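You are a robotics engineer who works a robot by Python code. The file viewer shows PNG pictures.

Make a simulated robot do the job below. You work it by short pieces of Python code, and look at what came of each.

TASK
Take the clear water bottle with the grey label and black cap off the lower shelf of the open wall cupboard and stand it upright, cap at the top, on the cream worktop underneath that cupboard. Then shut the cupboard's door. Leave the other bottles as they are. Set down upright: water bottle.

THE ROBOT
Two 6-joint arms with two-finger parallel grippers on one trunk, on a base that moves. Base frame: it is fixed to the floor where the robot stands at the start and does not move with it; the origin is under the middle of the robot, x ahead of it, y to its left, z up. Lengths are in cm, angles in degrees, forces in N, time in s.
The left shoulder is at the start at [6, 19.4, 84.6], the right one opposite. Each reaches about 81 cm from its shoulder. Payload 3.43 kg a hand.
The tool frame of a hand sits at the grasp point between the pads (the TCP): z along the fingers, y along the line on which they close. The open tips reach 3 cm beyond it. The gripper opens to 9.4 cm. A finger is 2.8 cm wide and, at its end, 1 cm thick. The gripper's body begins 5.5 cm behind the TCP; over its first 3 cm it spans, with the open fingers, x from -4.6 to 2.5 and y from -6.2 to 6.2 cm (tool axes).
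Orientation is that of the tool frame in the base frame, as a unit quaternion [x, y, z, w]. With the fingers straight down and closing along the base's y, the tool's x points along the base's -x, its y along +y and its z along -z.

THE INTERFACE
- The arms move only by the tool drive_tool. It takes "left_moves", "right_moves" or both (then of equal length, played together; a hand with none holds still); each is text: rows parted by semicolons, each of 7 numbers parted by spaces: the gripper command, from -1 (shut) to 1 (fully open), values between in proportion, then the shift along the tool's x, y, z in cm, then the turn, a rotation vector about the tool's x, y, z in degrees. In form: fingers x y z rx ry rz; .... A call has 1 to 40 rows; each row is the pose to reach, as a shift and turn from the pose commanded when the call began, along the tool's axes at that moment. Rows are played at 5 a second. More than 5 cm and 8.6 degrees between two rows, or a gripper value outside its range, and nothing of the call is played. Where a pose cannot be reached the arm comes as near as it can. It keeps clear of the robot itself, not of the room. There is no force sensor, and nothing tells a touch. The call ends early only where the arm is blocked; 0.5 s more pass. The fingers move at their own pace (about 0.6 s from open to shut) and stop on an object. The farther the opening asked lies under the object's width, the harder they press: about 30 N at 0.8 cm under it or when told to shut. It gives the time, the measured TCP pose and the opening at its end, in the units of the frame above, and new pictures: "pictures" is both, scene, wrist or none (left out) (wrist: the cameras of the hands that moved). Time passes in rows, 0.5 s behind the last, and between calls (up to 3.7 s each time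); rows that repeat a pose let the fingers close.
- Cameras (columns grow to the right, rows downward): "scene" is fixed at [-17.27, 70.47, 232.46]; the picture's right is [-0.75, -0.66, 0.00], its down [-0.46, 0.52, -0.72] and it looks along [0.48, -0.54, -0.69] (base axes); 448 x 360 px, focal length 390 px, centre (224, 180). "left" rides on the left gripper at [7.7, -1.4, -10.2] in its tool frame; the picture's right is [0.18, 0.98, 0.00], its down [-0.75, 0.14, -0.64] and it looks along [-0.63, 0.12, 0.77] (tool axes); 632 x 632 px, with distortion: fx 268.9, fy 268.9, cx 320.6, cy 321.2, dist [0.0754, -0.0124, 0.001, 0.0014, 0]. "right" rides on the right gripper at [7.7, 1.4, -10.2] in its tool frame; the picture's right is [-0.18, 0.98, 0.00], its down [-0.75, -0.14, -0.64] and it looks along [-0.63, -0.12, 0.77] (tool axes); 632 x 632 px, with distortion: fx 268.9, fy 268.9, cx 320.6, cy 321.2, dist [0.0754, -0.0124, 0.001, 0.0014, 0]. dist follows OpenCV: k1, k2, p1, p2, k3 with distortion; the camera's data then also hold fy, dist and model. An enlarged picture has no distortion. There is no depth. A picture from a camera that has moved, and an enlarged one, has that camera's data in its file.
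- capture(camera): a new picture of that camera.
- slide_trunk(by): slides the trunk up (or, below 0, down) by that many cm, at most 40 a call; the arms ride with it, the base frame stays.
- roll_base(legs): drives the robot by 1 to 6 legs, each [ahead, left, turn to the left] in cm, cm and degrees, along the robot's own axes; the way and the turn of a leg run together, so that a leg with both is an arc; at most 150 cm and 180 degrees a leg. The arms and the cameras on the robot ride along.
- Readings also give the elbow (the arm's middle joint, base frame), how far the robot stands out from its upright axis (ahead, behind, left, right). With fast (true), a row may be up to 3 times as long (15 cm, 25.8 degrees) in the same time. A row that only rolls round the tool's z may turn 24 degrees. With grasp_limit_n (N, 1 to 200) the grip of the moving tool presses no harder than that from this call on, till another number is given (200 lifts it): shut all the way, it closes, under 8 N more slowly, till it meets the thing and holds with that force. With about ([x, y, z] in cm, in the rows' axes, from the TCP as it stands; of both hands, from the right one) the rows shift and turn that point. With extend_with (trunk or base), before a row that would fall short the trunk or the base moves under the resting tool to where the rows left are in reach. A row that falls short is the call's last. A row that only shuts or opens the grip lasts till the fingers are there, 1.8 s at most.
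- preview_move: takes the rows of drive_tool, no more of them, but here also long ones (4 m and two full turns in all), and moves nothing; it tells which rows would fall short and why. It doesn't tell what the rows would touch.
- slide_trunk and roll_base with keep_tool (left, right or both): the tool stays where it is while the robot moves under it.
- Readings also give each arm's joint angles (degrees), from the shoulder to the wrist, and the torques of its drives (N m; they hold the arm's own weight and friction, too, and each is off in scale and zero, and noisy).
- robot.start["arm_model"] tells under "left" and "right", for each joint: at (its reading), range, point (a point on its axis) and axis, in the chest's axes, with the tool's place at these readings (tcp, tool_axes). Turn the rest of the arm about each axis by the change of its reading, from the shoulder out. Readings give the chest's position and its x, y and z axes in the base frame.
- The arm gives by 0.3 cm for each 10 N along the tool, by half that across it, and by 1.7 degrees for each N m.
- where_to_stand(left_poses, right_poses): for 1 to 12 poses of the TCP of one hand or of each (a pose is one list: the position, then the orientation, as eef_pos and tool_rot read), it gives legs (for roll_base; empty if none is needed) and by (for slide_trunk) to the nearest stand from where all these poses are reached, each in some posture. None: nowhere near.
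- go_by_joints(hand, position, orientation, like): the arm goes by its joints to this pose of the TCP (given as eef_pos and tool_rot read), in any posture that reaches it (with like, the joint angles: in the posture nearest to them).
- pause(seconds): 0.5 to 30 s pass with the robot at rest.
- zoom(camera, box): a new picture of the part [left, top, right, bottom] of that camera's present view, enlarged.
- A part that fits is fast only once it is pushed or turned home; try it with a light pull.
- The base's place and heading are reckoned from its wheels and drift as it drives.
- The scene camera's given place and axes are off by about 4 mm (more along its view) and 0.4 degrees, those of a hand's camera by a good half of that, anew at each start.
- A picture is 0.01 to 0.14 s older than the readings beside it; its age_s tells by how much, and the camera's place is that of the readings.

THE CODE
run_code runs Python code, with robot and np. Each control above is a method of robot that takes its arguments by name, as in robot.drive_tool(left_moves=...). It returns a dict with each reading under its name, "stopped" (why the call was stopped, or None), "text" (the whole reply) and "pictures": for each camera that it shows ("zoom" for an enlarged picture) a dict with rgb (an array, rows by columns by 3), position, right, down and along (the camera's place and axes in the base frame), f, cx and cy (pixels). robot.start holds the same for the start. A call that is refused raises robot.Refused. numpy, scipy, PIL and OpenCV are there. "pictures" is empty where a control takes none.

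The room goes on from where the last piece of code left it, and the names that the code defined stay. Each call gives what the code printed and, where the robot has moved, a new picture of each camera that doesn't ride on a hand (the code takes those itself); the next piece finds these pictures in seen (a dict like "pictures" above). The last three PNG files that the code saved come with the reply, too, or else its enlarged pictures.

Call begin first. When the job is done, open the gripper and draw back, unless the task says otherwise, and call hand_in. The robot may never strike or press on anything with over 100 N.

Request:
begin()

```text
The code runs in /workdir/runs/start0.
time_s: 0.0
left_eef_pos: [42.98, 37.4, 99.93]
left_tool_rot: [0.0, 1.0, -0.001, 0.0]
left_opening: 9.41
left_joint angles: [7.0, 13.0, 0.0, 64.3, -20.2, 99.6, -10.9]
left_joint torques: [-4.14, -9.55, -0.1, -2.91, -0.13, 0.17, -0.02]
left_elbow: [16.51, 31.09, 112.45]
right_eef_pos: [35.27, 3.08, 99.92]
right_tool_rot: [0.001, 1.0, 0.001, 0.0]
right_opening: 9.39
right_joint angles: [-48.7, 24.0, 0.0, 76.4, -13.1, 94.8, 49.4]
right_joint torques: [-3.18, -6.84, -0.36, -8.22, 0.08, 0.02, -0.02]
right_elbow: [16.7, -17.36, 114.53]
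trunk travel left (down, up): [-27.5, 31.5]
robot x, y, heading: [-0.07, 0.04, 0.1]
stands out: [47.6, 30.6, 43.6, 35.5]
chest position: [0.01, 0.12, 84.54]
chest axes: [[1.0, 0.0, 0.0], [0.0, 1.0, 0.0], [0.0, 0.0, 1.0]]
at 0 s; pictures: scene
```

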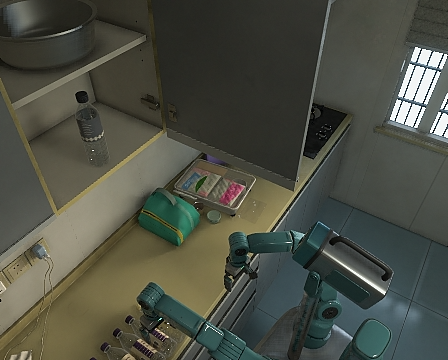

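```python
from PIL import Image
import json
def show(d,depth=0):
    for k,v in d.items():
        if k=='pictures':
            for c,p in v.items():
                print(c,{a:(b if a!='rgb' else b.shape) for a,b in p.items()})
        else: print(k,':',v)
show(robot.start)
r=robot.capture(camera='left'); show(r); Image.fromarray(r['pictures']['left']['rgb']).save('l.png')
r=robot.capture(camera='right'); Image.fromarray(r['pictures']['right']['rgb']).save('r.png')
r=robot.zoom(camera='scene',box=[0,0,224,180]); show(r); Image.fromarray(r['pictures']['zoom']['rgb']).save('z.png')
```

```text
stopped : None
text : time_s: 0.0
left_eef_pos: [42.98, 37.4, 99.93]
left_tool_rot: [0.0, 1.0, -0.001, 0.0]
left_opening: 9.41
left_joint angles: [7.0, 13.0, 0.0, 64.3, -20.2, 99.6, -10.9]
left_joint torques: [-4.14, -9.55, -0.1, -2.91, -0.13, 0.17, -0.02]
left_elbow: [16.51, 31.09, 112.45]
right_eef_pos: [35.27, 3.08, 99.92]
right_tool_rot: [0.001, 1.0, 0.001, 0.0]
right_opening: 9.39
right_joint angles: [-48.7, 24.0, 0.0, 76.4, -13.1, 94.8, 49.4]
right_joint torques: [-3.18, -6.84, -0.36, -8.22, 0.08, 0.02, -0.02]
right_elbow: [16.7, -17.36, 114.53]
trunk travel left (down, up): [-27.5, 31.5]
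robot x, y, heading: [-0.07, 0.04, 0.1]
stands out: [47.6, 30.6, 43.6, 35.5]
chest position: [0.01, 0.12, 84.54]
chest axes: [[1.0, 0.0, 0.0], [0.0, 1.0, 0.0], [0.0, 0.0, 1.0]]
time_s : 0.0
left_eef_pos : [42.98, 37.4, 99.93]
left_tool_rot : [0.0, 1.0, -0.001, 0.0]
left_opening : 9.41
left_joint angles : [7.0, 13.0, 0.0, 64.3, -20.2, 99.6, -10.9]
left_joint torques : [-4.14, -9.55, -0.1, -2.91, -0.13, 0.17, -0.02]
left_elbow : [16.51, 31.09, 112.45]
right_eef_pos : [35.27, 3.08, 99.92]
right_tool_rot : [0.001, 1.0, 0.001, 0.0]
right_opening : 9.39
right_joint angles : [-48.7, 24.0, 0.0, 76.4, -13.1, 94.8, 49.4]
right_joint torques : [-3.18, -6.84, -0.36, -8.22, 0.08, 0.02, -0.02]
right_elbow : [16.7, -17.36, 114.53]
trunk travel left (down, up) : [-27.5, 31.5]
robot x, y, heading : [-0.07, 0.04, 0.1]
stands out : [47.6, 30.6, 43.6, 35.5]
chest position : [0.01, 0.12, 84.54]
chest axes : [[1.0, 0.0, 0.0], [0.0, 1.0, 0.0], [0.0, 0.0, 1.0]]
scene {'position': array([-17.27,  70.47, 232.46]), 'right': array([-0.7471, -0.6647,  0.    ]), 'down': array([-0.459 ,  0.5159, -0.7233]), 'along': array([ 0.4808, -0.5404, -0.6905]), 'f': 390.2, 'cx': 224.0, 'cy': 180.0, 'age_s': 0.105, 'rgb': (360, 448, 3)}
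right {'position': array([ 27.46,   4.49, 110.26]), 'right': array([1.836e-01, 9.830e-01, 5.000e-04]), 'down': array([ 0.7529, -0.1409,  0.643 ]), 'along': array([ 0.6321, -0.1178, -0.7659]), 'f': 268.9, 'cx': 320.6, 'cy': 321.2, 'fy': 268.9, 'dist': array([ 0.0754, -0.0124,  0.001 ,  0.0014,  0.    ]), 'model': 'radial', 'age_s': 0.033, 'rgb': (632, 632, 3)}
left {'position': array([ 35.22,  35.88, 110.17]), 'right': array([-1.831e-01,  9.831e-01,  7.000e-04]), 'down': array([0.7538, 0.1399, 0.642 ]), 'along': array([ 0.6311,  0.1181, -0.7667]), 'f': 268.9, 'cx': 320.6, 'cy': 321.2, 'fy': 268.9, 'dist': array([ 0.0754, -0.0124,  0.001 ,  0.0014,  0.    ]), 'model': 'radial', 'age_s': 0.038, 'rgb': (632, 632, 3)}
arm_model : {'left': {'at': [6.99, 12.98, 0.0, 64.3, -20.19, 99.57, -10.94], 'range': [[-129.0, 129.0], [-84.0, 118.0], [0.0, 0.0], [2.0, 147.0], [-164.0, 164.0], [-115.0, 115.0], [-172.0, 172.0]], 'point': [[6.0, 14.08, -14.68], [6.0, 19.44, 0.0], [8.13, 22.88, 8.66], [16.49, 31.02, 27.99], [24.44, 33.79, 32.72], [42.97, 37.37, 35.9], [42.97, 37.37, 28.9]], 'axis': [[0.0, 0.3429, 0.9394], [-0.1217, 0.9324, -0.3403], [0.0, 0.0, 0.0], [-0.1217, 0.9324, -0.3403], [-0.9682, -0.1871, -0.1661], [-0.1897, 0.9818, 0.0], [0.0001, 0.0001, 1.0]], 'slides': [False, False, False, False, False, False, False], 'tcp': [42.97, 37.37, 15.4], 'tool_axes': [[-1.0, 0.0001, 0.0001], [0.0001, 1.0, 0.0], [-0.0001, -0.0001, -1.0]]}, 'right': {'at': [-48.74, 24.01, 0.0, 76.41, -13.07, 94.76, 49.36], 'range': [[-129.0, 129.0], [-84.0, 118.0], [0.0, 0.0], [2.0, 147.0], [-164.0, 164.0], [-115.0, 115.0], [-172.0, 172.0]], 'point': [[6.0, -14.08, -14.68], [6.0, -19.44, 0.0], [8.56, -19.69, 9.2], [16.66, -17.52, 30.17], [22.92, -11.44, 34.31], [35.33, 3.04, 35.91], [35.33, 3.05, 28.91]], 'axis':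 [[0.0, 0.3429, -0.9394], [-0.7517, 0.6195, 0.2261], [0.0, 0.0, 0.0], [-0.7517, 0.6195, 0.2261], [0.6486, 0.7565, 0.0835], [-0.7592, 0.6508, 0.0008], [-0.0003, 0.001, -1.0]], 'slides': [False, False, False, False, False, False, False], 'tcp': [35.32, 3.06, 15.41], 'tool_axes': [[-1.0, -0.0006, 0.0003], [-0.0006, 1.0, 0.0009], [-0.0003, 0.001, -1.0]]}}
stopped : None
text : taken
taken : 
left {'position': array([ 35.22,  35.88, 110.17]), 'right': array([-1.831e-01,  9.831e-01,  7.000e-04]), 'down': array([0.7538, 0.1399, 0.642 ]), 'along': array([ 0.6311,  0.1181, -0.7667]), 'f': 268.9, 'cx': 320.6, 'cy': 321.2, 'fy': 268.9, 'dist': array([ 0.0754, -0.0124,  0.001 ,  0.0014,  0.    ]), 'model': 'radial', 'age_s': 0.038, 'rgb': (632, 632, 3)}
stopped : None
text : 2.00 times; it has an f, cx and cy of its own
2.00 times; it has an f, cx and cy of its own : 
zoom {'position': array([-17.27,  70.47, 232.46]), 'right': array([-0.7471, -0.6647,  0.    ]), 'down': array([-0.459 ,  0.5159, -0.7233]), 'along': array([ 0.4808, -0.5404, -0.6905]), 'f': 780.5, 'cx': 448.0, 'cy': 360.0, 'age_s': 0.105, 'rgb': (360, 448, 3)}
at 0 s; pictures: l.png, r.png, z.png
```

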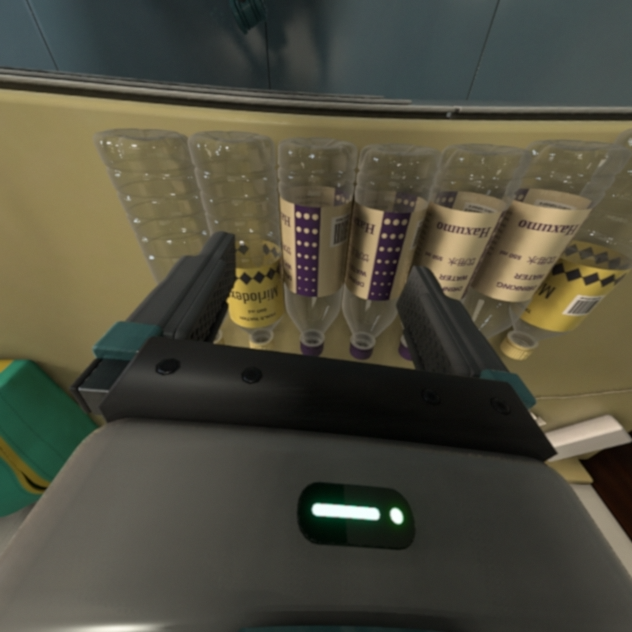

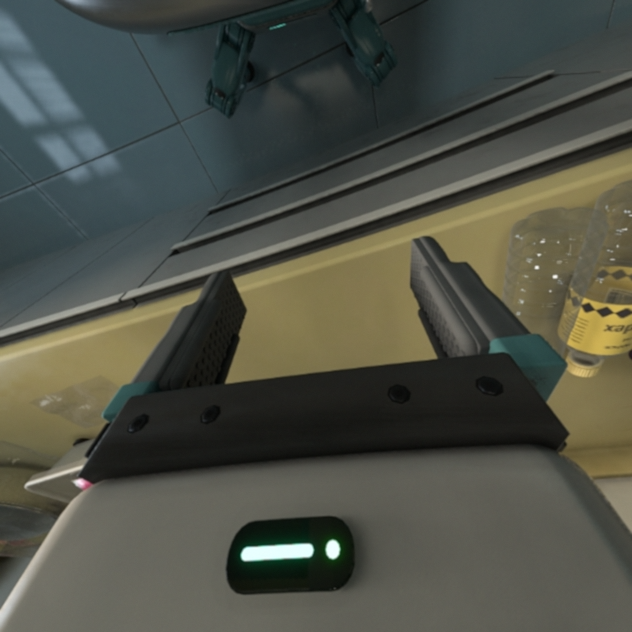

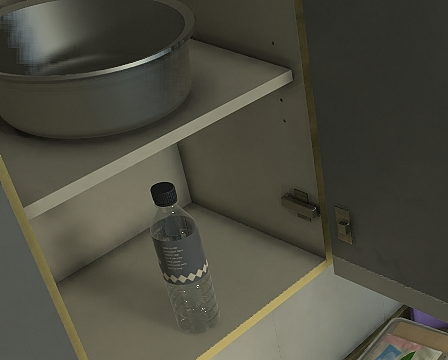

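```python
import cv2
from scipy.spatial.transform import Rotation as Rot
np.set_printoptions(precision=2,suppress=True)
def mosaic(n=3,box=(0,0,448,360),name='m.png'):
    x0,y0,x1,y1=box; w=(x1-x0)/n; h=(y1-y0)/n
    rows=[]
    for j in range(n):
        row=[]
        for i in range(n):
            r=robot.zoom(camera='scene',box=[x0+i*w,y0+j*h,x0+(i+1)*w,y0+(j+1)*h])
            row.append(r['pictures']['zoom']['rgb'])
        rows.append(np.hstack(row))
    im=np.vstack(rows)
    Image.fromarray(im).save(name); return im
try:
    im=mosaic(4); print(im.shape)
except Exception as e: print(e)
SC=robot.start['pictures']['scene']
def ray(p,u,v):
    if 'dist' in p and p.get('dist') is not None:
        K=np.array([[p['f'],0,p['cx']],[0,p.get('fy',p['f']),p['cy']],[0,0,1]])
        x,y=cv2.undistortPointsIter(np.array([[[u,v]]],float),K,np.array(p['dist'],float),None,None,(cv2.TERM_CRITERIA_COUNT|cv2.TERM_CRITERIA_EPS,100,1e-9))[0,0]
    else: x=(u-p['cx'])/p['f']; y=(v-p['cy'])/p['f']
    d=x*np.array(p['right'])+y*np.array(p['down'])+np.array(p['along'])
    return np.array(p['position'],float),d/np.linalg.norm(d)
def hit(p,u,v,ax,val):
    o,d=ray(p,u,v); return o+d*(val-o[ax])/d[ax]
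def proj(p,X):
    X=np.array(X,float)-p['position']
    c=np.array([X@p['right'],X@p['down'],X@p['along']])
    x,y=c[0]/c[2],c[1]/c[2]
    if 'dist' in p:
        k1,k2,p1,p2,k3=p['dist']; r2=x*x+y*y; s=1+k1*r2+k2*r2**2+k3*r2**3
        x,y=x*s+2*p1*x*y+p2*(r2+2*x*x), y*s+p1*(r2+2*y*y)+2*p2*x*y
    return np.array([p['cx']+p['f']*x,p['cy']+p['f']*y])
def tri(*obs):
    A=np.zeros((3,3));b=np.zeros(3);R=[]
    for p,u,v in obs:
        o,d=ray(p,u,v);M=np.eye(3)-np.outer(d,d);A+=M;b+=M@o;R.append((o,M))
    X=np.linalg.solve(A,b); return X,[round(float(np.linalg.norm(M@(X-o))),2) for o,M in R]
```

```text
(1440, 1792, 3)
at 0 s; pictures: m.png
```

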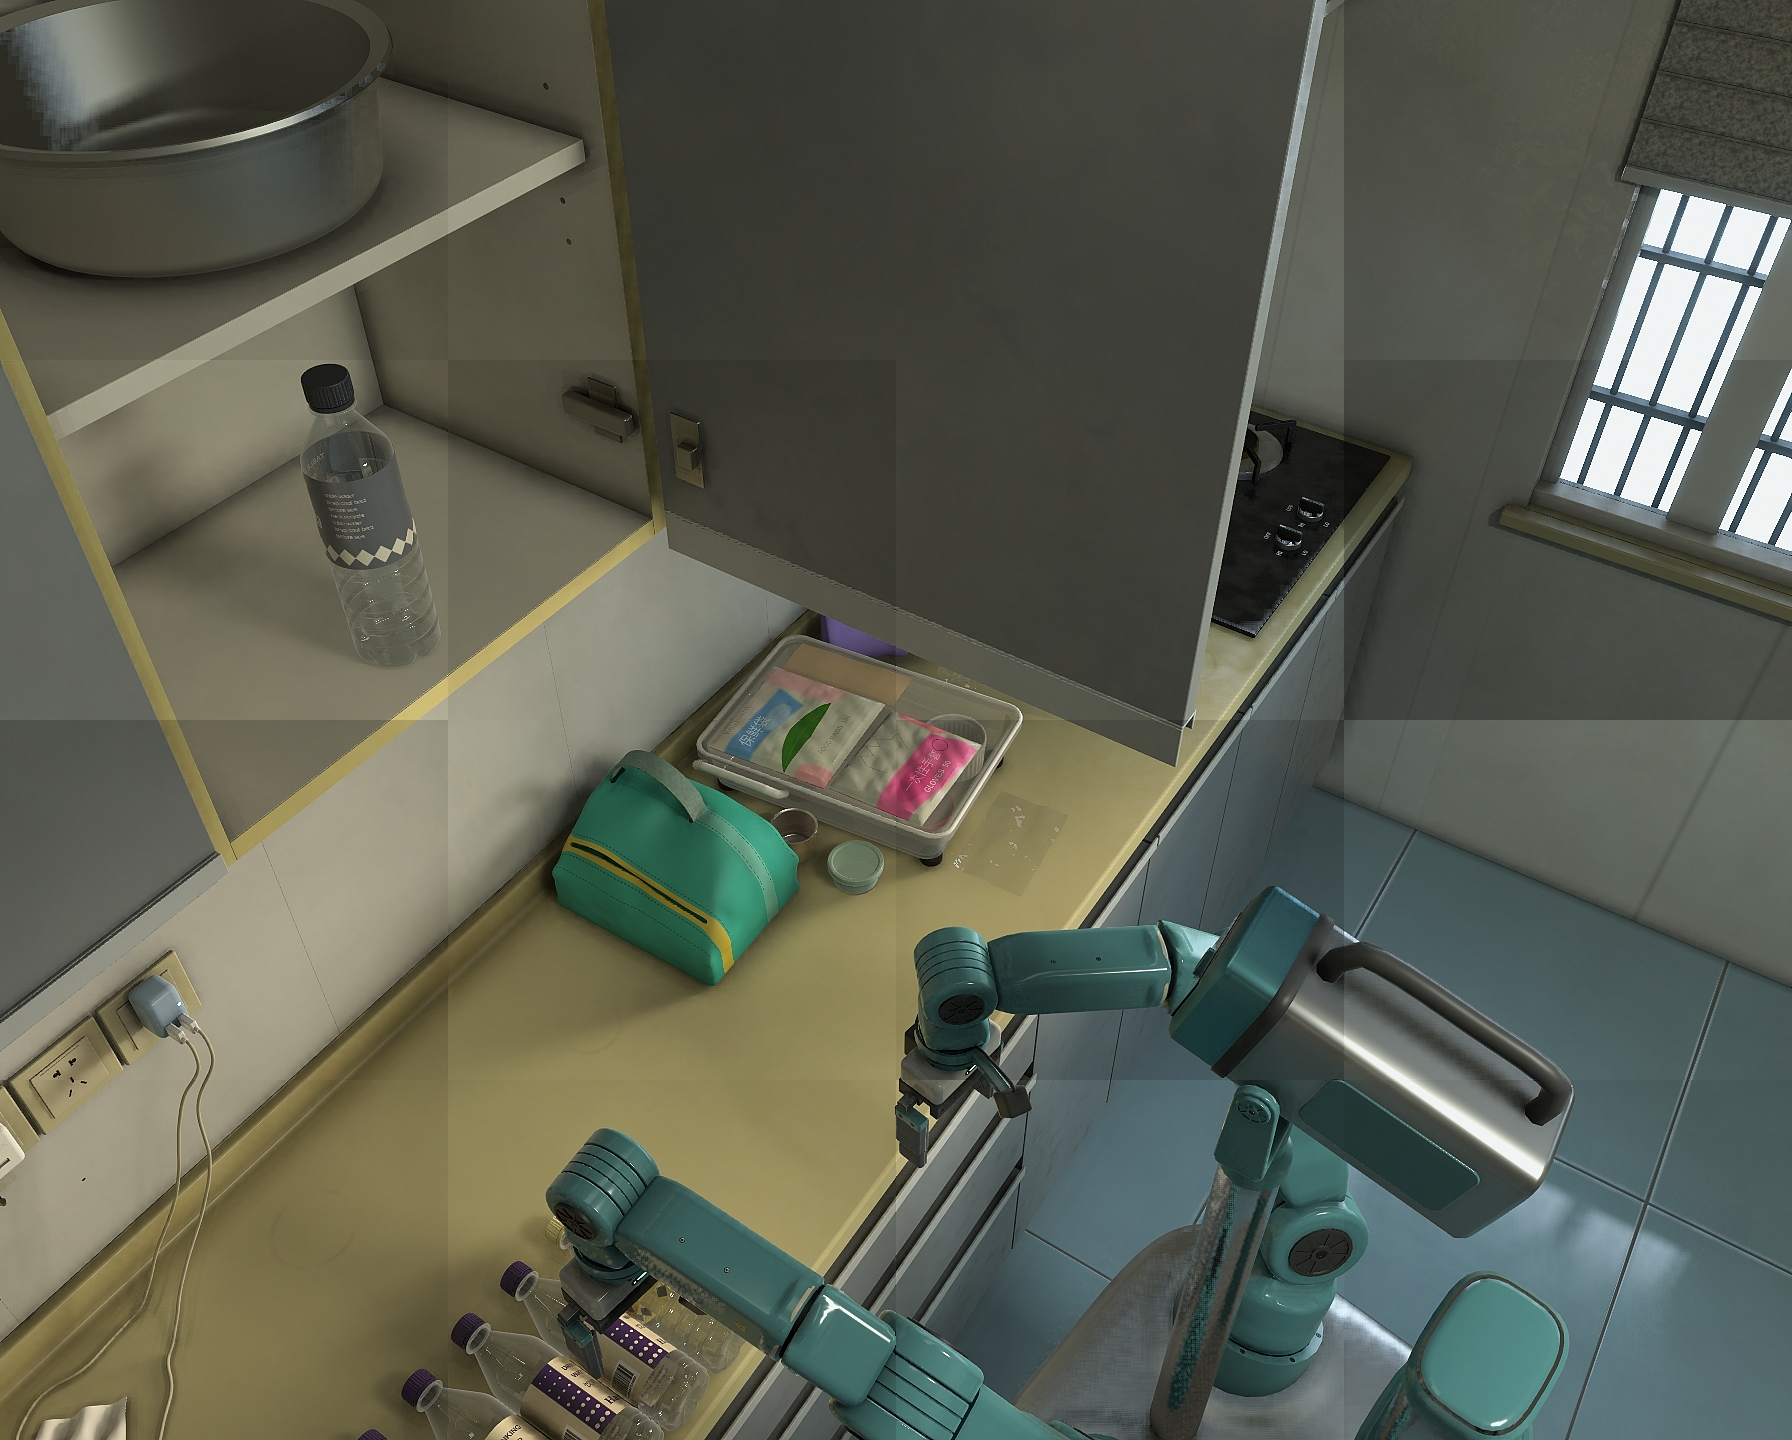

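```python
L0=robot.start['pictures']['left']; R0=robot.start['pictures']['right']
def S(U,V): return (SC,U/4,V/4)
print(tri(S(516,1278),(L0,312,349)))
print(tri(S(467,1331),(L0,361,350)))
for z in (78,80,82,84,86):
    print(z,'front edge',[hit(*S(*p),2,z) for p in [(1412,462),(1075,925),(890,1160),(720,1430)]])
    print('   back',[hit(*S(*p),2,z) for p in [(560,880),(230,1160),(0,1370)]])
    print('   L edge',[hit(L0,*p,2,z) for p in [(5,92),(300,110),(600,120)]], 'R',[hit(R0,*p,2,z) for p in [(5,345),(330,245),(620,153)]])
for z in (135,140,145,150,155):
    print(z,'cup',[hit(*S(*p),2,z) for p in [(228,850),(655,520),(383,405),(395,648),(668,548),(1176,765)]])
```

```text
(array([60.66, 39.87, 84.79]), [0.48, 0.48])
(array([60.26, 46.48, 84.15]), [0.41, 0.41])
78 front edge [array([  66.51, -158.25,   78.  ]), array([ 48.57, -37.46,  78.  ]), array([43.91,  2.7 , 78.  ]), array([36.7 , 35.51, 78.  ])]
   back [array([102.84,   0.9 ,  78.  ]), array([98.47, 51.24, 78.  ]), array([94.64, 79.2 , 78.  ])]
   L edge [array([41.25,  9.24, 78.  ]), array([37.12, 34.31, 78.  ]), array([33.46, 61.47, 78.  ])] R [array([ 49.68, -50.13,  78.  ]), array([41.98,  2.99, 78.  ]), array([38.37, 32.08, 78.  ])]
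80 front edge [array([  65.43, -155.29,   80.  ]), array([ 47.72, -36.06,  80.  ]), array([43.12,  3.58, 80.  ]), array([36.  , 35.96, 80.  ])]
   back [array([101.28,   1.8 ,  80.  ]), array([96.97, 51.49, 80.  ]), array([93.19, 79.08, 80.  ])]
   L edge [array([40.87, 10.9 , 80.  ]), array([37.  , 34.41, 80.  ]), array([33.57, 59.88, 80.  ])] R [array([ 48.31, -46.74,  80.  ]), array([41.08,  3.08, 80.  ]), array([37.69, 30.37, 80.  ])]
82 front edge [array([  64.34, -152.33,   82.  ]), array([ 46.87, -34.66,  82.  ]), array([42.33,  4.46, 82.  ]), array([35.3 , 36.41, 82.  ])]
   back [array([99.73,  2.7 , 82.  ]), array([95.47, 51.74, 82.  ]), array([91.74, 78.97, 82.  ])]
   L edge [array([40.5 , 12.55, 82.  ]), array([36.88, 34.5 , 82.  ]), array([33.68, 58.29, 82.  ])] R [array([ 46.93, -43.35,  82.  ]), array([40.18,  3.18, 82.  ]), array([37.01, 28.66, 82.  ])]
84 front edge [array([  63.26, -149.36,   84.  ]), array([ 46.01, -33.27,  84.  ]), array([41.54,  5.33, 84.  ]), array([34.61, 36.87, 84.  ])]
   back [array([98.17,  3.6 , 84.  ]), array([93.97, 51.99, 84.  ]), array([90.29, 78.86, 84.  ])]
   L edge [array([40.12, 14.21, 84.  ]), array([36.76, 34.6 , 84.  ]), array([33.79, 56.7 , 84.  ])] R [array([ 45.55, -39.97,  84.  ]), array([39.28,  3.27, 84.  ]), array([36.34, 26.95, 84.  ])]
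86 front edge [array([  62.17, -146.4 ,   86.  ]), array([ 45.16, -31.87,  86.  ]), array([40.74,  6.21, 86.  ]), array([33.91, 37.32, 86.  ])]
   back [array([96.62,  4.5 , 86.  ]), array([92.48, 52.24, 86.  ]), array([88.84, 78.74, 86.  ])]
   L edge [array([39.75, 15.86, 86.  ]), array([36.64, 34.7 , 86.  ]), array([33.9 , 55.11, 86.  ])] R [array([ 44.17, -36.58,  86.  ]), array([38.38,  3.36, 86.  ]), array([35.66, 25.24, 86.  ])]
135 cup [array([ 81.69,  42.83, 135.  ]), array([ 89.51, -11.67, 135.  ]), array([129.31,  -5.78, 135.  ]), array([ 92.74,  18.44, 135.  ]), array([ 84.93,  -9.34, 135.  ]), array([ 28.43, -17.87, 135.  ])]
140 cup [array([ 76.62,  44.24, 140.  ]), array([ 84.03,  -7.46, 140.  ]), array([121.79,  -1.87, 140.  ]), array([ 87.1 ,  21.11, 140.  ]), array([ 79.69,  -5.24, 140.  ]), array([ 26.08, -13.34, 140.  ])]
145 cup [array([ 71.54,  45.66, 145.  ]), array([ 78.55,  -3.25, 145.  ]), array([114.27,   2.04, 145.  ]), array([ 81.46,  23.78, 145.  ]), array([ 74.45,  -1.15, 145.  ]), array([ 23.74,  -8.8 , 145.  ])]
150 cup [array([ 66.46,  47.08, 150.  ]), array([ 73.07,   0.97, 150.  ]), array([106.75,   5.95, 150.  ]), array([ 75.81,  26.45, 150.  ]), array([ 69.2 ,   2.95, 150.  ]), array([ 21.39,  -4.27, 150.  ])]
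155 cup [array([ 61.38,  48.5 , 155.  ]), array([ 67.6 ,   5.18, 155.  ]), array([ 99.23,   9.86, 155.  ]), array([ 70.17,  29.11, 155.  ]), array([ 63.96,   7.04, 155.  ]), array([ 19.05,   0.26, 155.  ])]
at 0 s; pictures: none, as the robot has not moved
```

```python
from scipy.optimize import least_squares
from scipy.spatial.transform import Slerp
AM=robot.start['arm_model']
ST=dict(robot.start)
def upd(r):
    for k,v in r.items():
        if k not in('pictures','text'): ST[k]=v
    return r
def brief(r=None):
    if r is not None: print('stopped:',r.get('stopped'))
    for h in('left','right'):
        print(h,ST[h+'_eef_pos'],ST[h+'_tool_rot'],'open',ST[h+'_opening'],'q',ST[h+'_joint angles'],'elb',ST[h+'_elbow'],'tq',ST[h+'_joint torques'])
    print('base',ST['robot x, y, heading'],'chest',ST['chest position'],'trunk',ST['trunk travel left (down, up)'],'out',ST['stands out'],'t',ST['time_s'])
def fk(h,q,chest=None,axes=None):
    m=AM[h]; P=[np.array(p,float) for p in m['point']]+[np.array(m['tcp'],float)]
    A=[np.array(a,float) for a in m['axis']]; T=np.array(m['tool_axes'],float).T
    for i in range(7):
        if i==2: continue
        R=Rot.from_rotvec(A[i]/np.linalg.norm(A[i])*np.radians(q[i]-m['at'][i])).as_matrix()
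        for j in range(i+1,8): P[j]=P[i]+R@(P[j]-P[i])
        for j in range(i+1,7): A[j]=R@A[j]
        T=R@T
    c=np.array(ST['chest position'] if chest is None else chest,float); C=np.array(ST['chest axes'] if axes is None else axes,float).T
    return np.array([c+C@p for p in P]),C@T
def ik(h,p,R,q0,chest=None,axes=None):
    m=AM[h]; idx=[0,1,3,4,5,6]; lo=np.array([m['range'][i][0] for i in idx]);hi=np.array([m['range'][i][1] for i in idx])
    def full(x): return np.insert(x,2,0)
    def f(x):
        P,T=fk(h,full(x),chest,axes)
        return np.r_[P[-1]-p,20*Rot.from_matrix(T@R.T).as_rotvec()]
    s=least_squares(f,np.clip(np.array(q0,float)[idx],lo+.1,hi-.1),bounds=(lo,hi))
    return full(s.x),np.linalg.norm(s.fun)
def pose(h): return np.array(ST[h+'_eef_pos'],float),Rot.from_quat(ST[h+'_tool_rot']).as_matrix()
def frame(z,x):
    z=np.array(z,float);z/=np.linalg.norm(z);x=np.array(x,float);x=x-z*(x@z);x/=np.linalg.norm(x)
    return np.c_[x,np.cross(z,x),z]
def hor(yaw,pitch=0,roll=0):
    # fingers along yaw, pitch up positive, camera below at roll 0
    y,p=np.radians(yaw),np.radians(pitch)
    z=np.array([np.cos(y)*np.cos(p),np.sin(y)*np.cos(p),np.sin(p)])
    x=np.array([np.cos(y)*np.sin(p),np.sin(y)*np.sin(p),-np.cos(p)])
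    return frame(z,x)@Rot.from_euler('z',roll,degrees=True).as_matrix()
G={'left':1,'right':1}
def path(h,wps,step=3.0,astep=7.0):
    p0,R0_=pose(h); out=[]; p,R=p0,R0_
    for (p1,R1) in wps:
        p1=np.array(p1,float) if p1 is not None else p; R1=R if R1 is None else R1
        rv=Rot.from_matrix(R.T@R1).as_rotvec()
        n=max(1,int(np.ceil(max(np.linalg.norm(p1-p)/step,np.degrees(np.linalg.norm(rv))/astep))))
        for k in range(1,n+1):
            out.append((p+(p1-p)*k/n,R@Rot.from_rotvec(rv*k/n).as_matrix()))
        p,R=p1,R1
    return out
def rows(h,ps,g=None):
    p0,R0_=pose(h); g=G[h] if g is None else g
    return '; '.join(' '.join('%.3f'%v for v in [g,*(R0_.T@(p-p0)),*np.degrees(Rot.from_matrix(R0_.T@R).as_rotvec())]) for p,R in ps)
def prev(h,wps,**k):
    ps=path(h,wps,**k)
    r=robot.preview_move(**{h+'_moves':rows(h,ps[:40])}); print(len(ps),r['text'])
def sim(h,wps,every=3,**k):
    q=ST[h+'_joint angles']; ps=path(h,wps,**k)
    for i,(p,R) in enumerate(ps):
        q,e=ik(h,p,R,q)
        if i%every==0 or i==len(ps)-1 or e>0.3:
            P,_=fk(h,q); print(i,p,'q',q.round(0),'elb',P[3].round(0),'wr',P[5].round(0),'err %.2f'%e)
def move(h,wps,step=3.0,astep=7.0,g=None,**k):
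    ps=path(h,wps,step,astep)
    if g is not None: G[h]=g
    while ps:
        c,ps=ps[:40],ps[40:]
        r=upd(robot.drive_tool(**{h+'_moves':rows(h,c)},**k))
        if r['stopped']: print('STOP',r['stopped']); break
    print('err',np.array(ST[h+'_eef_pos'])-c[-1][0])
    return r
def cap(h,name=None,flip=False):
    p=robot.capture(camera=h)['pictures'][h]
    if name: Image.fromarray(p['rgb']).save(name)
    return p
sim('left',[([45,37,125],hor(0,0))])
prev('left',[([45,37,125],hor(0,0))])
```

```text
0 [ 43.14  37.37 101.86] q [  6.   9.   0.  66. -19.  95. -11.] elb [ 15.  31. 113.] wr [ 41.  37. 122.] err 0.00
3 [ 43.6   37.28 107.64] q [  5.  -1.   0.  71. -15.  80. -12.] elb [  9.  31. 114.] wr [ 34.  37. 126.] err 0.00
6 [ 44.07  37.18 113.43] q [  5. -10.   0.  77. -10.  62. -14.] elb [  4.  30. 115.] wr [ 29.  37. 127.] err 0.00
9 [ 44.53  37.09 119.21] q [  6. -16.   0.  84.  -2.  42. -20.] elb [  1.  30. 114.] wr [ 25.  37. 126.] err 0.00
12 [ 45.  37. 125.] q [  8. -18.   0.  89.  22.  21. -41.] elb [ -1.  29. 114.] wr [ 25.  37. 125.] err 0.00
13 every row is in reach
at 0 s; pictures: scene
```

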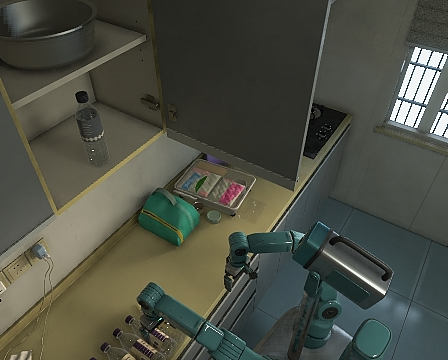

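```python
r=move('left',[([45,37,125],hor(0,0))]); brief(r)
L1=cap('left','l.png')
```

```text
err [0.06 0.   0.13]
stopped: None
left [45.06, 37.0, 125.13] [0.001, 0.709, 0.0, 0.706] open 9.41 q [8.1, -18.2, 0.0, 88.7, 22.7, 21.3, -41.4] elb [-0.61, 29.33, 114.42] tq [-1.66, -3.76, -0.13, -3.54, 0.21, -0.84, -0.04]
right [35.27, 3.08, 99.92] [0.001, 1.0, 0.0, 0.0] open 9.39 q [-48.7, 24.0, 0.0, 76.4, -13.1, 94.8, 49.4] elb [16.7, -17.36, 114.53] tq [-2.92, -6.94, -0.46, -8.13, 0.06, 0.04, -0.01]
base [-0.07, 0.04, 0.1] chest [0.01, 0.12, 84.54] trunk [-27.5, 31.5] out [48.0, 30.6, 43.2, 35.5] t 3.1
at 3 s; pictures: scene, l.png
```

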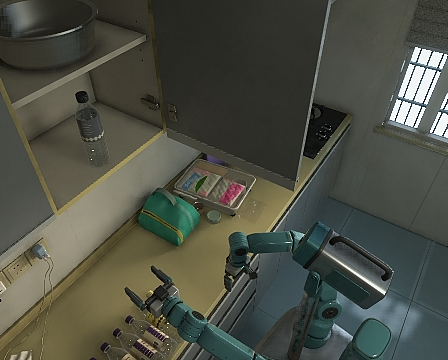

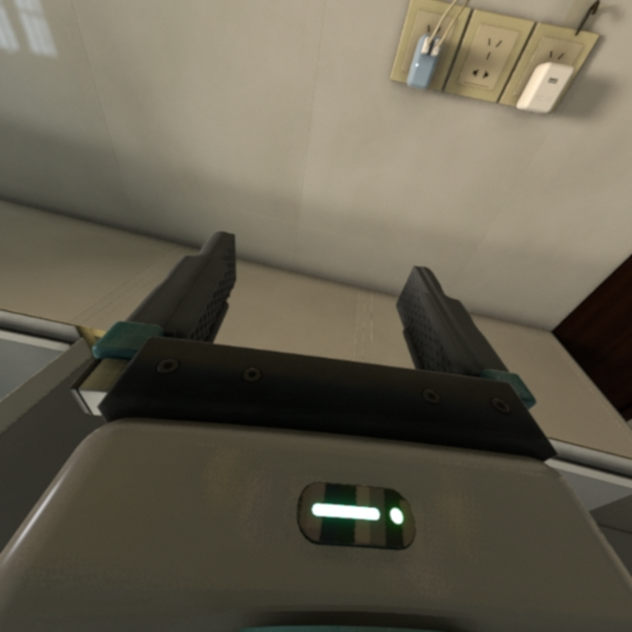

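```python
w=[([42,35,146],hor(0,35))]
sim('left',w); prev('left',w)
```

```text
0 [ 44.68  36.75 127.74] q [  6. -18.   0.  86.  23.  19. -41.] elb [ -0.  30. 114.] wr [ 24.  37. 126.] err 0.00
3 [ 43.53  36.   135.56] q [  0. -16.   0.  78.  28.  13. -47.] elb [  1.  30. 114.] wr [ 24.  36. 129.] err 0.00
6 [ 42.38  35.25 143.39] q [ -6. -10.   0.  66.  40.   8. -60.] elb [  4.  31. 114.] wr [ 25.  35. 133.] err 0.00
7 [ 42.  35. 146.] q [ -8.  -8.   0.  60.  46.   7. -67.] elb [  5.  31. 115.] wr [ 25.  35. 134.] err 0.00
8 every row is in reach
at 3 s; pictures: scene
```

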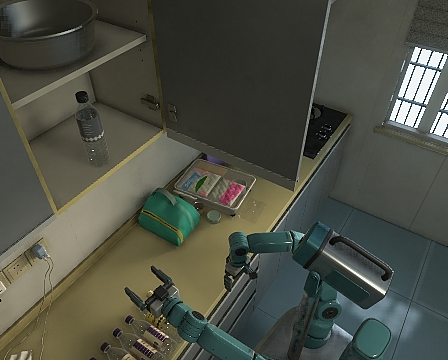

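```python
r=move('left',w); brief(r)
L2=cap('left','l.png')
```

```text
err [-0.07 -0.24 -0.15]
stopped: None
left [41.93, 34.76, 145.85] [-0.002, 0.46, 0.003, 0.888] open 9.41 q [-7.6, -8.3, 0.0, 61.3, 50.4, 6.1, -71.2] elb [4.96, 30.73, 114.38] tq [-2.81, -2.31, -0.12, -2.59, 0.04, -0.27, -0.05]
right [35.27, 3.08, 99.92] [0.001, 1.0, 0.0, 0.0] open 9.39 q [-48.7, 24.0, 0.0, 76.4, -13.1, 94.8, 49.4] elb [16.7, -17.36, 114.53] tq [-3.03, -6.78, -0.3, -8.27, 0.12, 0.07, -0.02]
base [-0.07, 0.04, 0.1] chest [-0.0, 0.12, 84.54] trunk [-27.5, 31.5] out [45.1, 30.6, 41.1, 35.5] t 5.2
at 5 s; pictures: scene, l.png
```

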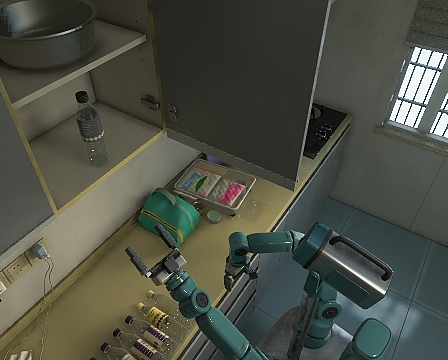

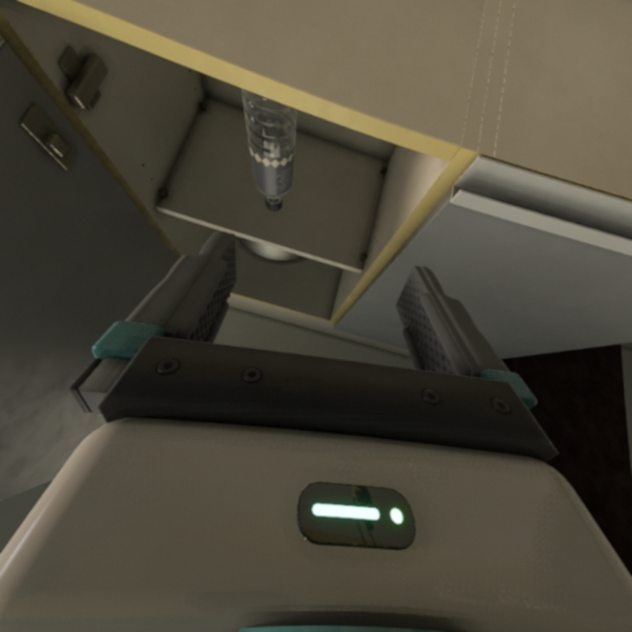

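```python
print('outer corner',tri(S(230,864),(L2,477,153)))
print('inner corner',tri(S(233,843),(L2,449,162)))
print('upper shelf r',tri(S(584,160),(L2,157,206)))
print('cap',tri(S(328,388),(L2,274,205)))
print('hinge plate',tri(S(688,450),(L2,45,138)))
r=robot.zoom(camera='left',box=[170,40,390,260]); Z=r['pictures']['zoom']; Image.fromarray(Z['rgb']).save('z.png'); print({k:v for k,v in Z.items() if k!='rgb'},Z['rgb'].shape)
```

```text
outer corner (array([ 61.89,  48.8 , 153.14]), [0.24, 0.24])
inner corner (array([ 62.18,  47.58, 154.67]), [0.26, 0.26])
upper shelf r (array([ 70.57,   5.18, 184.89]), [0.16, 0.16])
cap (array([ 70.44,  28.21, 177.09]), [0.14, 0.14])
hinge plate (array([ 62.81,   4.59, 163.72]), [0.16, 0.16])
{'position': array([ 37.95,  33.36, 133.62]), 'right': array([ 0.1 ,  0.98, -0.15]), 'down': array([-0.96,  0.14,  0.25]), 'along': array([0.26, 0.12, 0.96]), 'f': 786.2, 'cx': 430.9, 'cy': 791.7, 'age_s': 0.017} (632, 632, 3)
at 5 s; pictures: z.png
```

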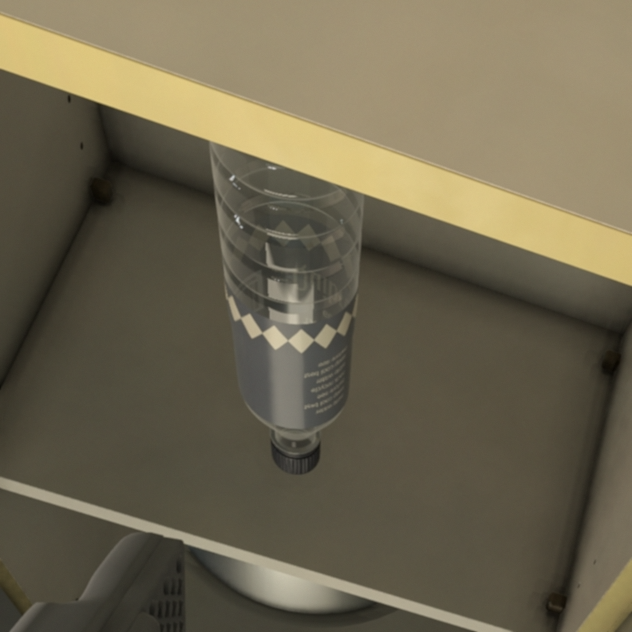

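```python
for z in (0,5,10,20):
    print(z,'legs',hit(R0,222,112,2,z),hit(R0,380,82,2,z),hit(L0,245,28,2,z),'shell',hit(R0,140,32,2,z),hit(R0,300,10,2,z),hit(R0,60,5,2,z))
print('mast',hit(*S(1490,1350),1,0))
for z in (150,151,152,153): print('door bottom',z,hit(*S(668,548),2,z),hit(*S(1176,765),2,z))
print('shelf r',hit(*S(655,520),2,154.8),'back r',hit(*S(383,405),2,154.8),'bottle base',hit(*S(397,640),2,154.8))
def Q(R): return list(Rot.from_matrix(R).as_quat())
for pit in (0,10,20):
    r=robot.where_to_stand(left_poses=[[70.4,28.2,168]+Q(hor(8,pit)),[58,26.5,169]+Q(hor(8,pit))]); print(pit,r['text'])
```

```text
0 legs [ 27.94 -27.28   0.  ] [30.13 21.95  0.  ] [28.09 13.77  0.  ] shell [  9.04 -41.81   0.  ] [12.61  1.69  0.  ] [  1.7  -58.93  -0.  ]
5 legs [ 27.91 -25.84   5.  ] [30.01 21.16  5.  ] [28.42 14.77  5.  ] shell [  9.87 -39.71   5.  ] [13.28  1.82  5.  ] [  2.87 -56.06   5.  ]
10 legs [ 27.89 -24.4   10.  ] [29.88 20.37 10.  ] [28.74 15.77 10.  ] shell [ 10.71 -37.61  10.  ] [13.95  1.95 10.  ] [  4.04 -53.18  10.  ]
20 legs [ 27.85 -21.52  20.  ] [29.64 18.79 20.  ] [29.39 17.78 20.  ] shell [ 12.38 -33.41  20.  ] [15.3  2.2 20. ] [  6.37 -47.43  20.  ]
mast [-15.92   0.   114.14]
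door bottom 150 [ 69.2    2.95 150.  ] [ 21.39  -4.27 150.  ]
door bottom 151 [ 68.15   3.77 151.  ] [ 20.93  -3.37 151.  ]
door bottom 152 [ 67.11   4.58 152.  ] [ 20.46  -2.46 152.  ]
door bottom 153 [ 66.06   5.4  153.  ] [ 19.99  -1.55 153.  ]
shelf r [ 67.82   5.01 154.8 ] back r [ 99.53   9.71 154.8 ] bottle base [ 71.06  28.36 154.8 ]
0 legs: None
by: None
10 legs: None
by: None
20 legs: [[0.0, 15.0, 0.0], [0.0, 0.0, -60.0]]
by: 30.0
at 5 s; pictures: scene
```

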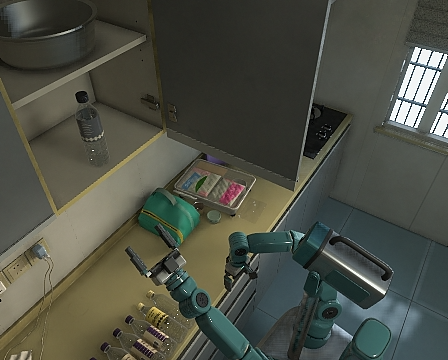

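```python
w=[([33,-22,100],hor(-10,-100))]
sim('right',w); prev('right',w)
```

```text
0 [35.02  0.29 99.93] q [-46.  20.   0.  81. -13.  95.  48.] elb [ 16. -20. 115.] wr [ 35.   0. 120.] err 0.00
3 [34.26 -8.07 99.96] q [-37.  10.   0.  88. -13.  97.  43.] elb [ 13. -25. 115.] wr [ 36.  -8. 120.] err 0.00
6 [ 33.5  -16.43  99.98] q [-26.   3.   0.  92. -14. 100.  34.] elb [ 11. -28. 115.] wr [ 36. -17. 120.] err 0.00
8 [ 33. -22. 100.] q [-17.   0.   0.  91. -15. 103.  27.] elb [  9. -29. 115.] wr [ 37. -23. 120.] err 0.00
9 every row is in reach
at 5 s; pictures: scene
```

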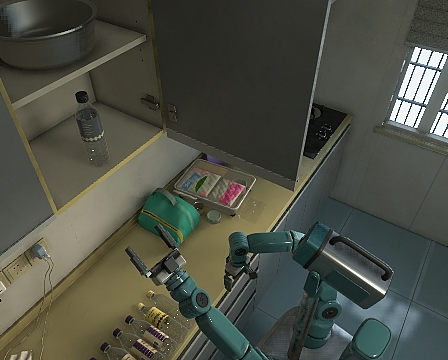

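```python
r=move('right',w); brief(r)
R1=cap('right','r.png')
```

```text
err [ 0.05 -0.09 -0.05]
stopped: None
left [41.82, 34.89, 145.89] [-0.001, 0.459, 0.001, 0.889] open 9.41 q [-7.3, -8.2, 0.0, 61.4, 54.5, 6.3, -75.1] elb [4.96, 30.73, 114.38] tq [-2.64, -3.16, -0.05, -2.22, -0.06, -0.19, -0.02]
right [33.05, -22.09, 99.95] [0.086, 0.992, 0.007, -0.088] open 9.39 q [-16.8, 0.4, 0.0, 91.0, -14.7, 103.2, 26.9] elb [9.51, -29.15, 114.96] tq [-2.77, -3.67, -0.44, -7.97, 0.09, 0.2, 0.01]
base [-0.07, 0.04, 0.1] chest [0.02, 0.14, 84.54] trunk [-27.5, 31.5] out [45.2, 30.6, 41.2, 36.1] t 7.4
at 7 s; pictures: scene, r.png
```

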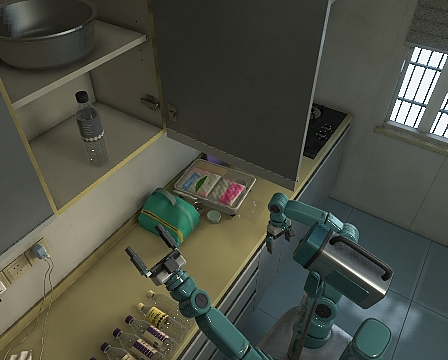

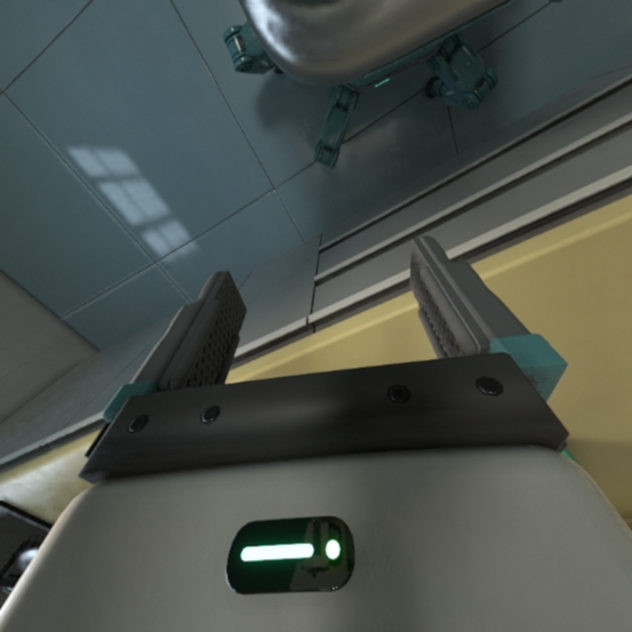

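```python
print('right leg',tri((R0,222,113),(R1,325,163)))
print('left leg',tri((R0,385,80),(R1,485,97)))
print('led',tri((R0,277,27),(R1,382,82)))
print('drawer corner top',tri((R0,127,298),(R1,310,323)))
print('drawer2',tri((R0,172,250),(R1,315,282)))
print('drawer3',tri((R0,210,210),(R1,319,250)))
r=robot.zoom(camera='right',box=[200,0,520,320]); Z=r['pictures']['zoom']; Image.fromarray(Z['rgb']).save('z.png')
im=mosaic(2,box=(224,180,448,360))
```

```text
right leg (array([ 27.76, -21.27,  21.2 ]), [0.27, 0.27])
left leg (array([29.27, 19.47, 22.92]), [0.2, 0.2])
led (array([17.16, -3.02, 23.74]), [0.04, 0.04])
drawer corner top (array([ 46.73, -29.77,  74.91]), [0.25, 0.25])
drawer2 (array([ 46.56, -29.74,  58.21]), [0.23, 0.23])
drawer3 (array([ 46.72, -29.9 ,  33.05]), [0.23, 0.23])
at 7 s; pictures: z.png, m.png
```

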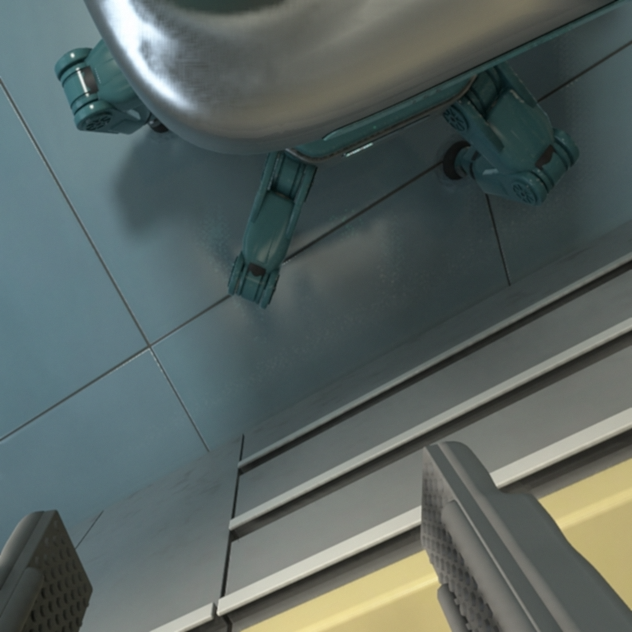

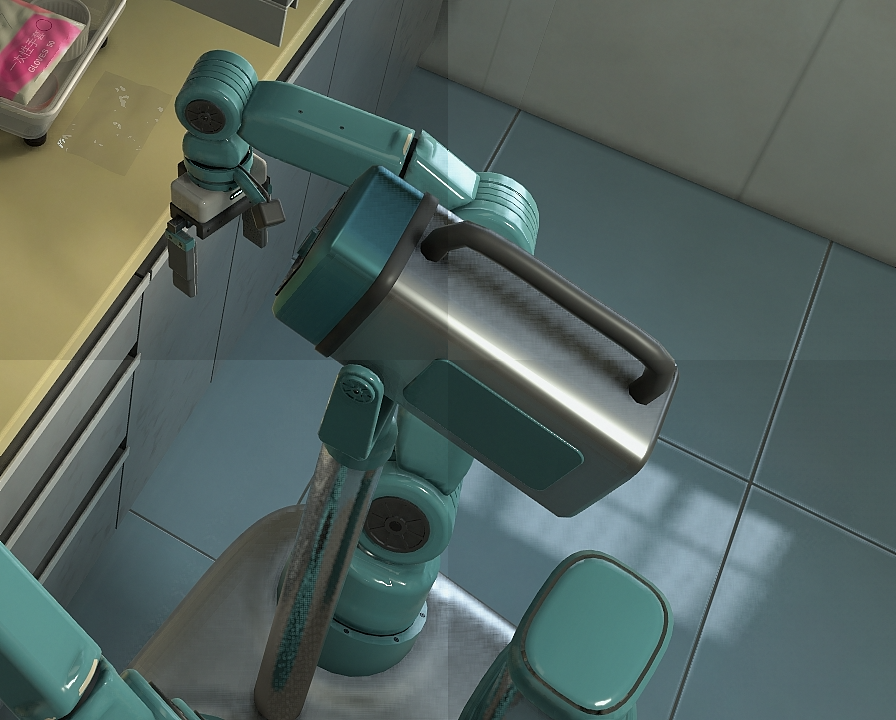

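```python
print('handle front',hit(*S(1345,950),1,0),'handle rear',hit(*S(1555,1085),1,0))
print('pivot',hit(*S(1253,1110),1,4))
for y in (5,6,7):
    print(y,'near side: front bottom',hit(*S(1172,1028),1,y),'rear bottom',hit(*S(1462,1235),1,y),'rear top',hit(*S(1540,1185),1,y),'far front top',hit(*S(1275,888),1,-y),'far rear top',hit(*S(1572,1085),1,-y))
TH=np.radians(8.2)
Uv=np.array([np.cos(TH),np.sin(TH),0]);Vv=np.array([-np.sin(TH),np.cos(TH),0])
def K(p): p=np.array(p,float); return np.array([p@Uv,p@Vv,p[2]])
def W(u,v,z): return u*Uv+v*Vv+np.array([0,0,z])
for n,p in dict(bottle=(70.5,28.25,168),cl=(62.18,47.58,154.7),cr=(67.82,5.01,154.8),hinge=(67.1,4.58,152),free=(20.46,-2.46,152),drawer=(46.7,-29.8,75),edge=(36.9,34.5,82),back=(99.53,9.71,154.8)).items(): print(n,K(p))
```

```text
handle front [  4.04   0.   146.78] handle rear [-11.43   0.   145.97]
pivot [  5.76   4.   129.7 ]
5 near side: front bottom [ 13.12   5.   134.37] rear bottom [-11.01   5.   132.93] rear top [-13.72   5.   142.72] far front top [ 11.92  -5.   142.73] far rear top [-11.95  -5.   140.78]
6 near side: front bottom [ 12.65   6.   135.87] rear bottom [-11.11   6.   134.45] rear top [-13.78   6.   144.09] far front top [ 12.31  -6.   141.55] far rear top [-11.88  -6.   139.56]
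7 near side: front bottom [ 12.19   7.   137.37] rear bottom [-11.2    7.   135.97] rear top [-13.83   7.   145.46] far front top [ 12.7   -7.   140.36] far rear top [-11.81  -7.   138.35]
bottle [ 73.81  17.91 168.  ]
cl [ 68.33  38.22 154.7 ]
cr [ 67.84  -4.71 154.8 ]
hinge [ 67.07  -5.04 152.  ]
free [ 19.9   -5.35 152.  ]
drawer [ 41.97 -36.16  75.  ]
edge [41.44 28.88 82.  ]
back [ 99.9   -4.59 154.8 ]
at 7 s; pictures: none, as the robot has not moved
```

```python
w=[([38,42,125],hor(15,-20)),([25,52,112],hor(50,-75)),([8,54,108],hor(90,-98))]
sim('left',w); prev('left',w)
```

```text
0 [ 41.4   35.68 143.57] q [ -8. -12.   0.  66.   8.   8. -30.] elb [  3.  31. 114.] wr [ 24.  35. 134.] err 0.00
3 [ 40.12  38.05 136.61] q [ -6. -18.   0.  72. -22.  25.  -1.] elb [ -0.  31. 114.] wr [ 20.  36. 133.] err 0.00
6 [ 38.85  40.42 129.64] q [ -3. -20.   0.  73. -25.  43.   1.] elb [ -2.  31. 114.] wr [ 19.  36. 132.] err 0.00
9 [ 36.7  43.  123.7] q [  1. -19.   0.  72. -26.  60.   3.] elb [ -1.  30. 114.] wr [ 19.  37. 132.] err 0.00
12 [ 32.8  46.  119.8] q [  8. -17.   0.  65. -26.  77.   6.] elb [  0.  30. 114.] wr [ 19.  39. 133.] err 0.00
15 [ 28.9  49.  115.9] q [ 21. -12.   0.  58. -22.  93.   6.] elb [  3.  30. 115.] wr [ 20.  43. 133.] err 0.00
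18 [ 25.  52. 112.] q [ 34.  -5.   0.  51. -21. 106.   4.] elb [  7.  31. 114.] wr [ 22.  48. 132.] err 0.00
21 [ 17.71  52.86 110.29] q [ 54.  -7.   0.  52. -12. 112.   6.] elb [  6.  30. 115.] wr [ 16.  51. 131.] err 0.00
23 [ 12.86  53.43 109.14] q [ 69.  -7.   0.  53.  -6. 115.   6.] elb [  6.  30. 115.] wr [ 12.  54. 129.] err 0.30
24 [ 10.43  53.71 108.57] q [ 77.  -7.   0.  55.  -3. 115.   5.] elb [  6.  30. 115.] wr [ 10.  55. 129.] err 0.80
25 [  8.  54. 108.] q [ 84.  -7.   0.  57.  -1. 115.   5.] elb [  6.  30. 115.] wr [  8.  56. 128.] err 1.33
26 left hand would fall short: row 24, 25, 26 (row 24: joint 5 at its end (1 is at the shoulder); short by 0.8 cm and 2.0 degrees; the last pose is in reach with the trunk moved by 5.0 cm; with extend_with the robot looks for a place from which the rows are in reach)
at 7 s; pictures: scene
```

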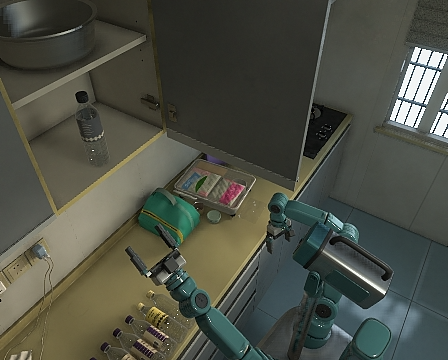

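```python
w=[([38,42,125],hor(15,-20)),([25,52,112],hor(50,-70)),([8,54,108],hor(90,-88))]
r=move('left',w); brief(r)
L3=cap('left','l.png')
```

```text
err [ 0.04 -0.19  0.26]
stopped: None
left [8.04, 53.81, 108.26] [-0.706, 0.708, 0.012, 0.012] open 9.41 q [83.3, -10.3, 0.0, 59.4, -2.7, 108.9, 5.2] elb [5.6, 28.36, 115.45] tq [-1.41, -8.22, -0.13, -2.49, -0.2, 0.03, -0.08]
right [33.07, -22.08, 99.93] [0.087, 0.992, 0.006, -0.087] open 9.39 q [-16.9, 0.5, 0.0, 91.0, -14.8, 103.2, 27.1] elb [9.51, -29.15, 114.96] tq [-2.71, -4.19, -0.42, -7.31, 0.13, 0.14, 0.0]
base [-0.07, 0.04, 0.1] chest [0.02, 0.11, 84.54] trunk [-27.5, 31.5] out [41.7, 30.6, 58.3, 36.1] t 12.9
at 13 s; pictures: scene, l.png
```

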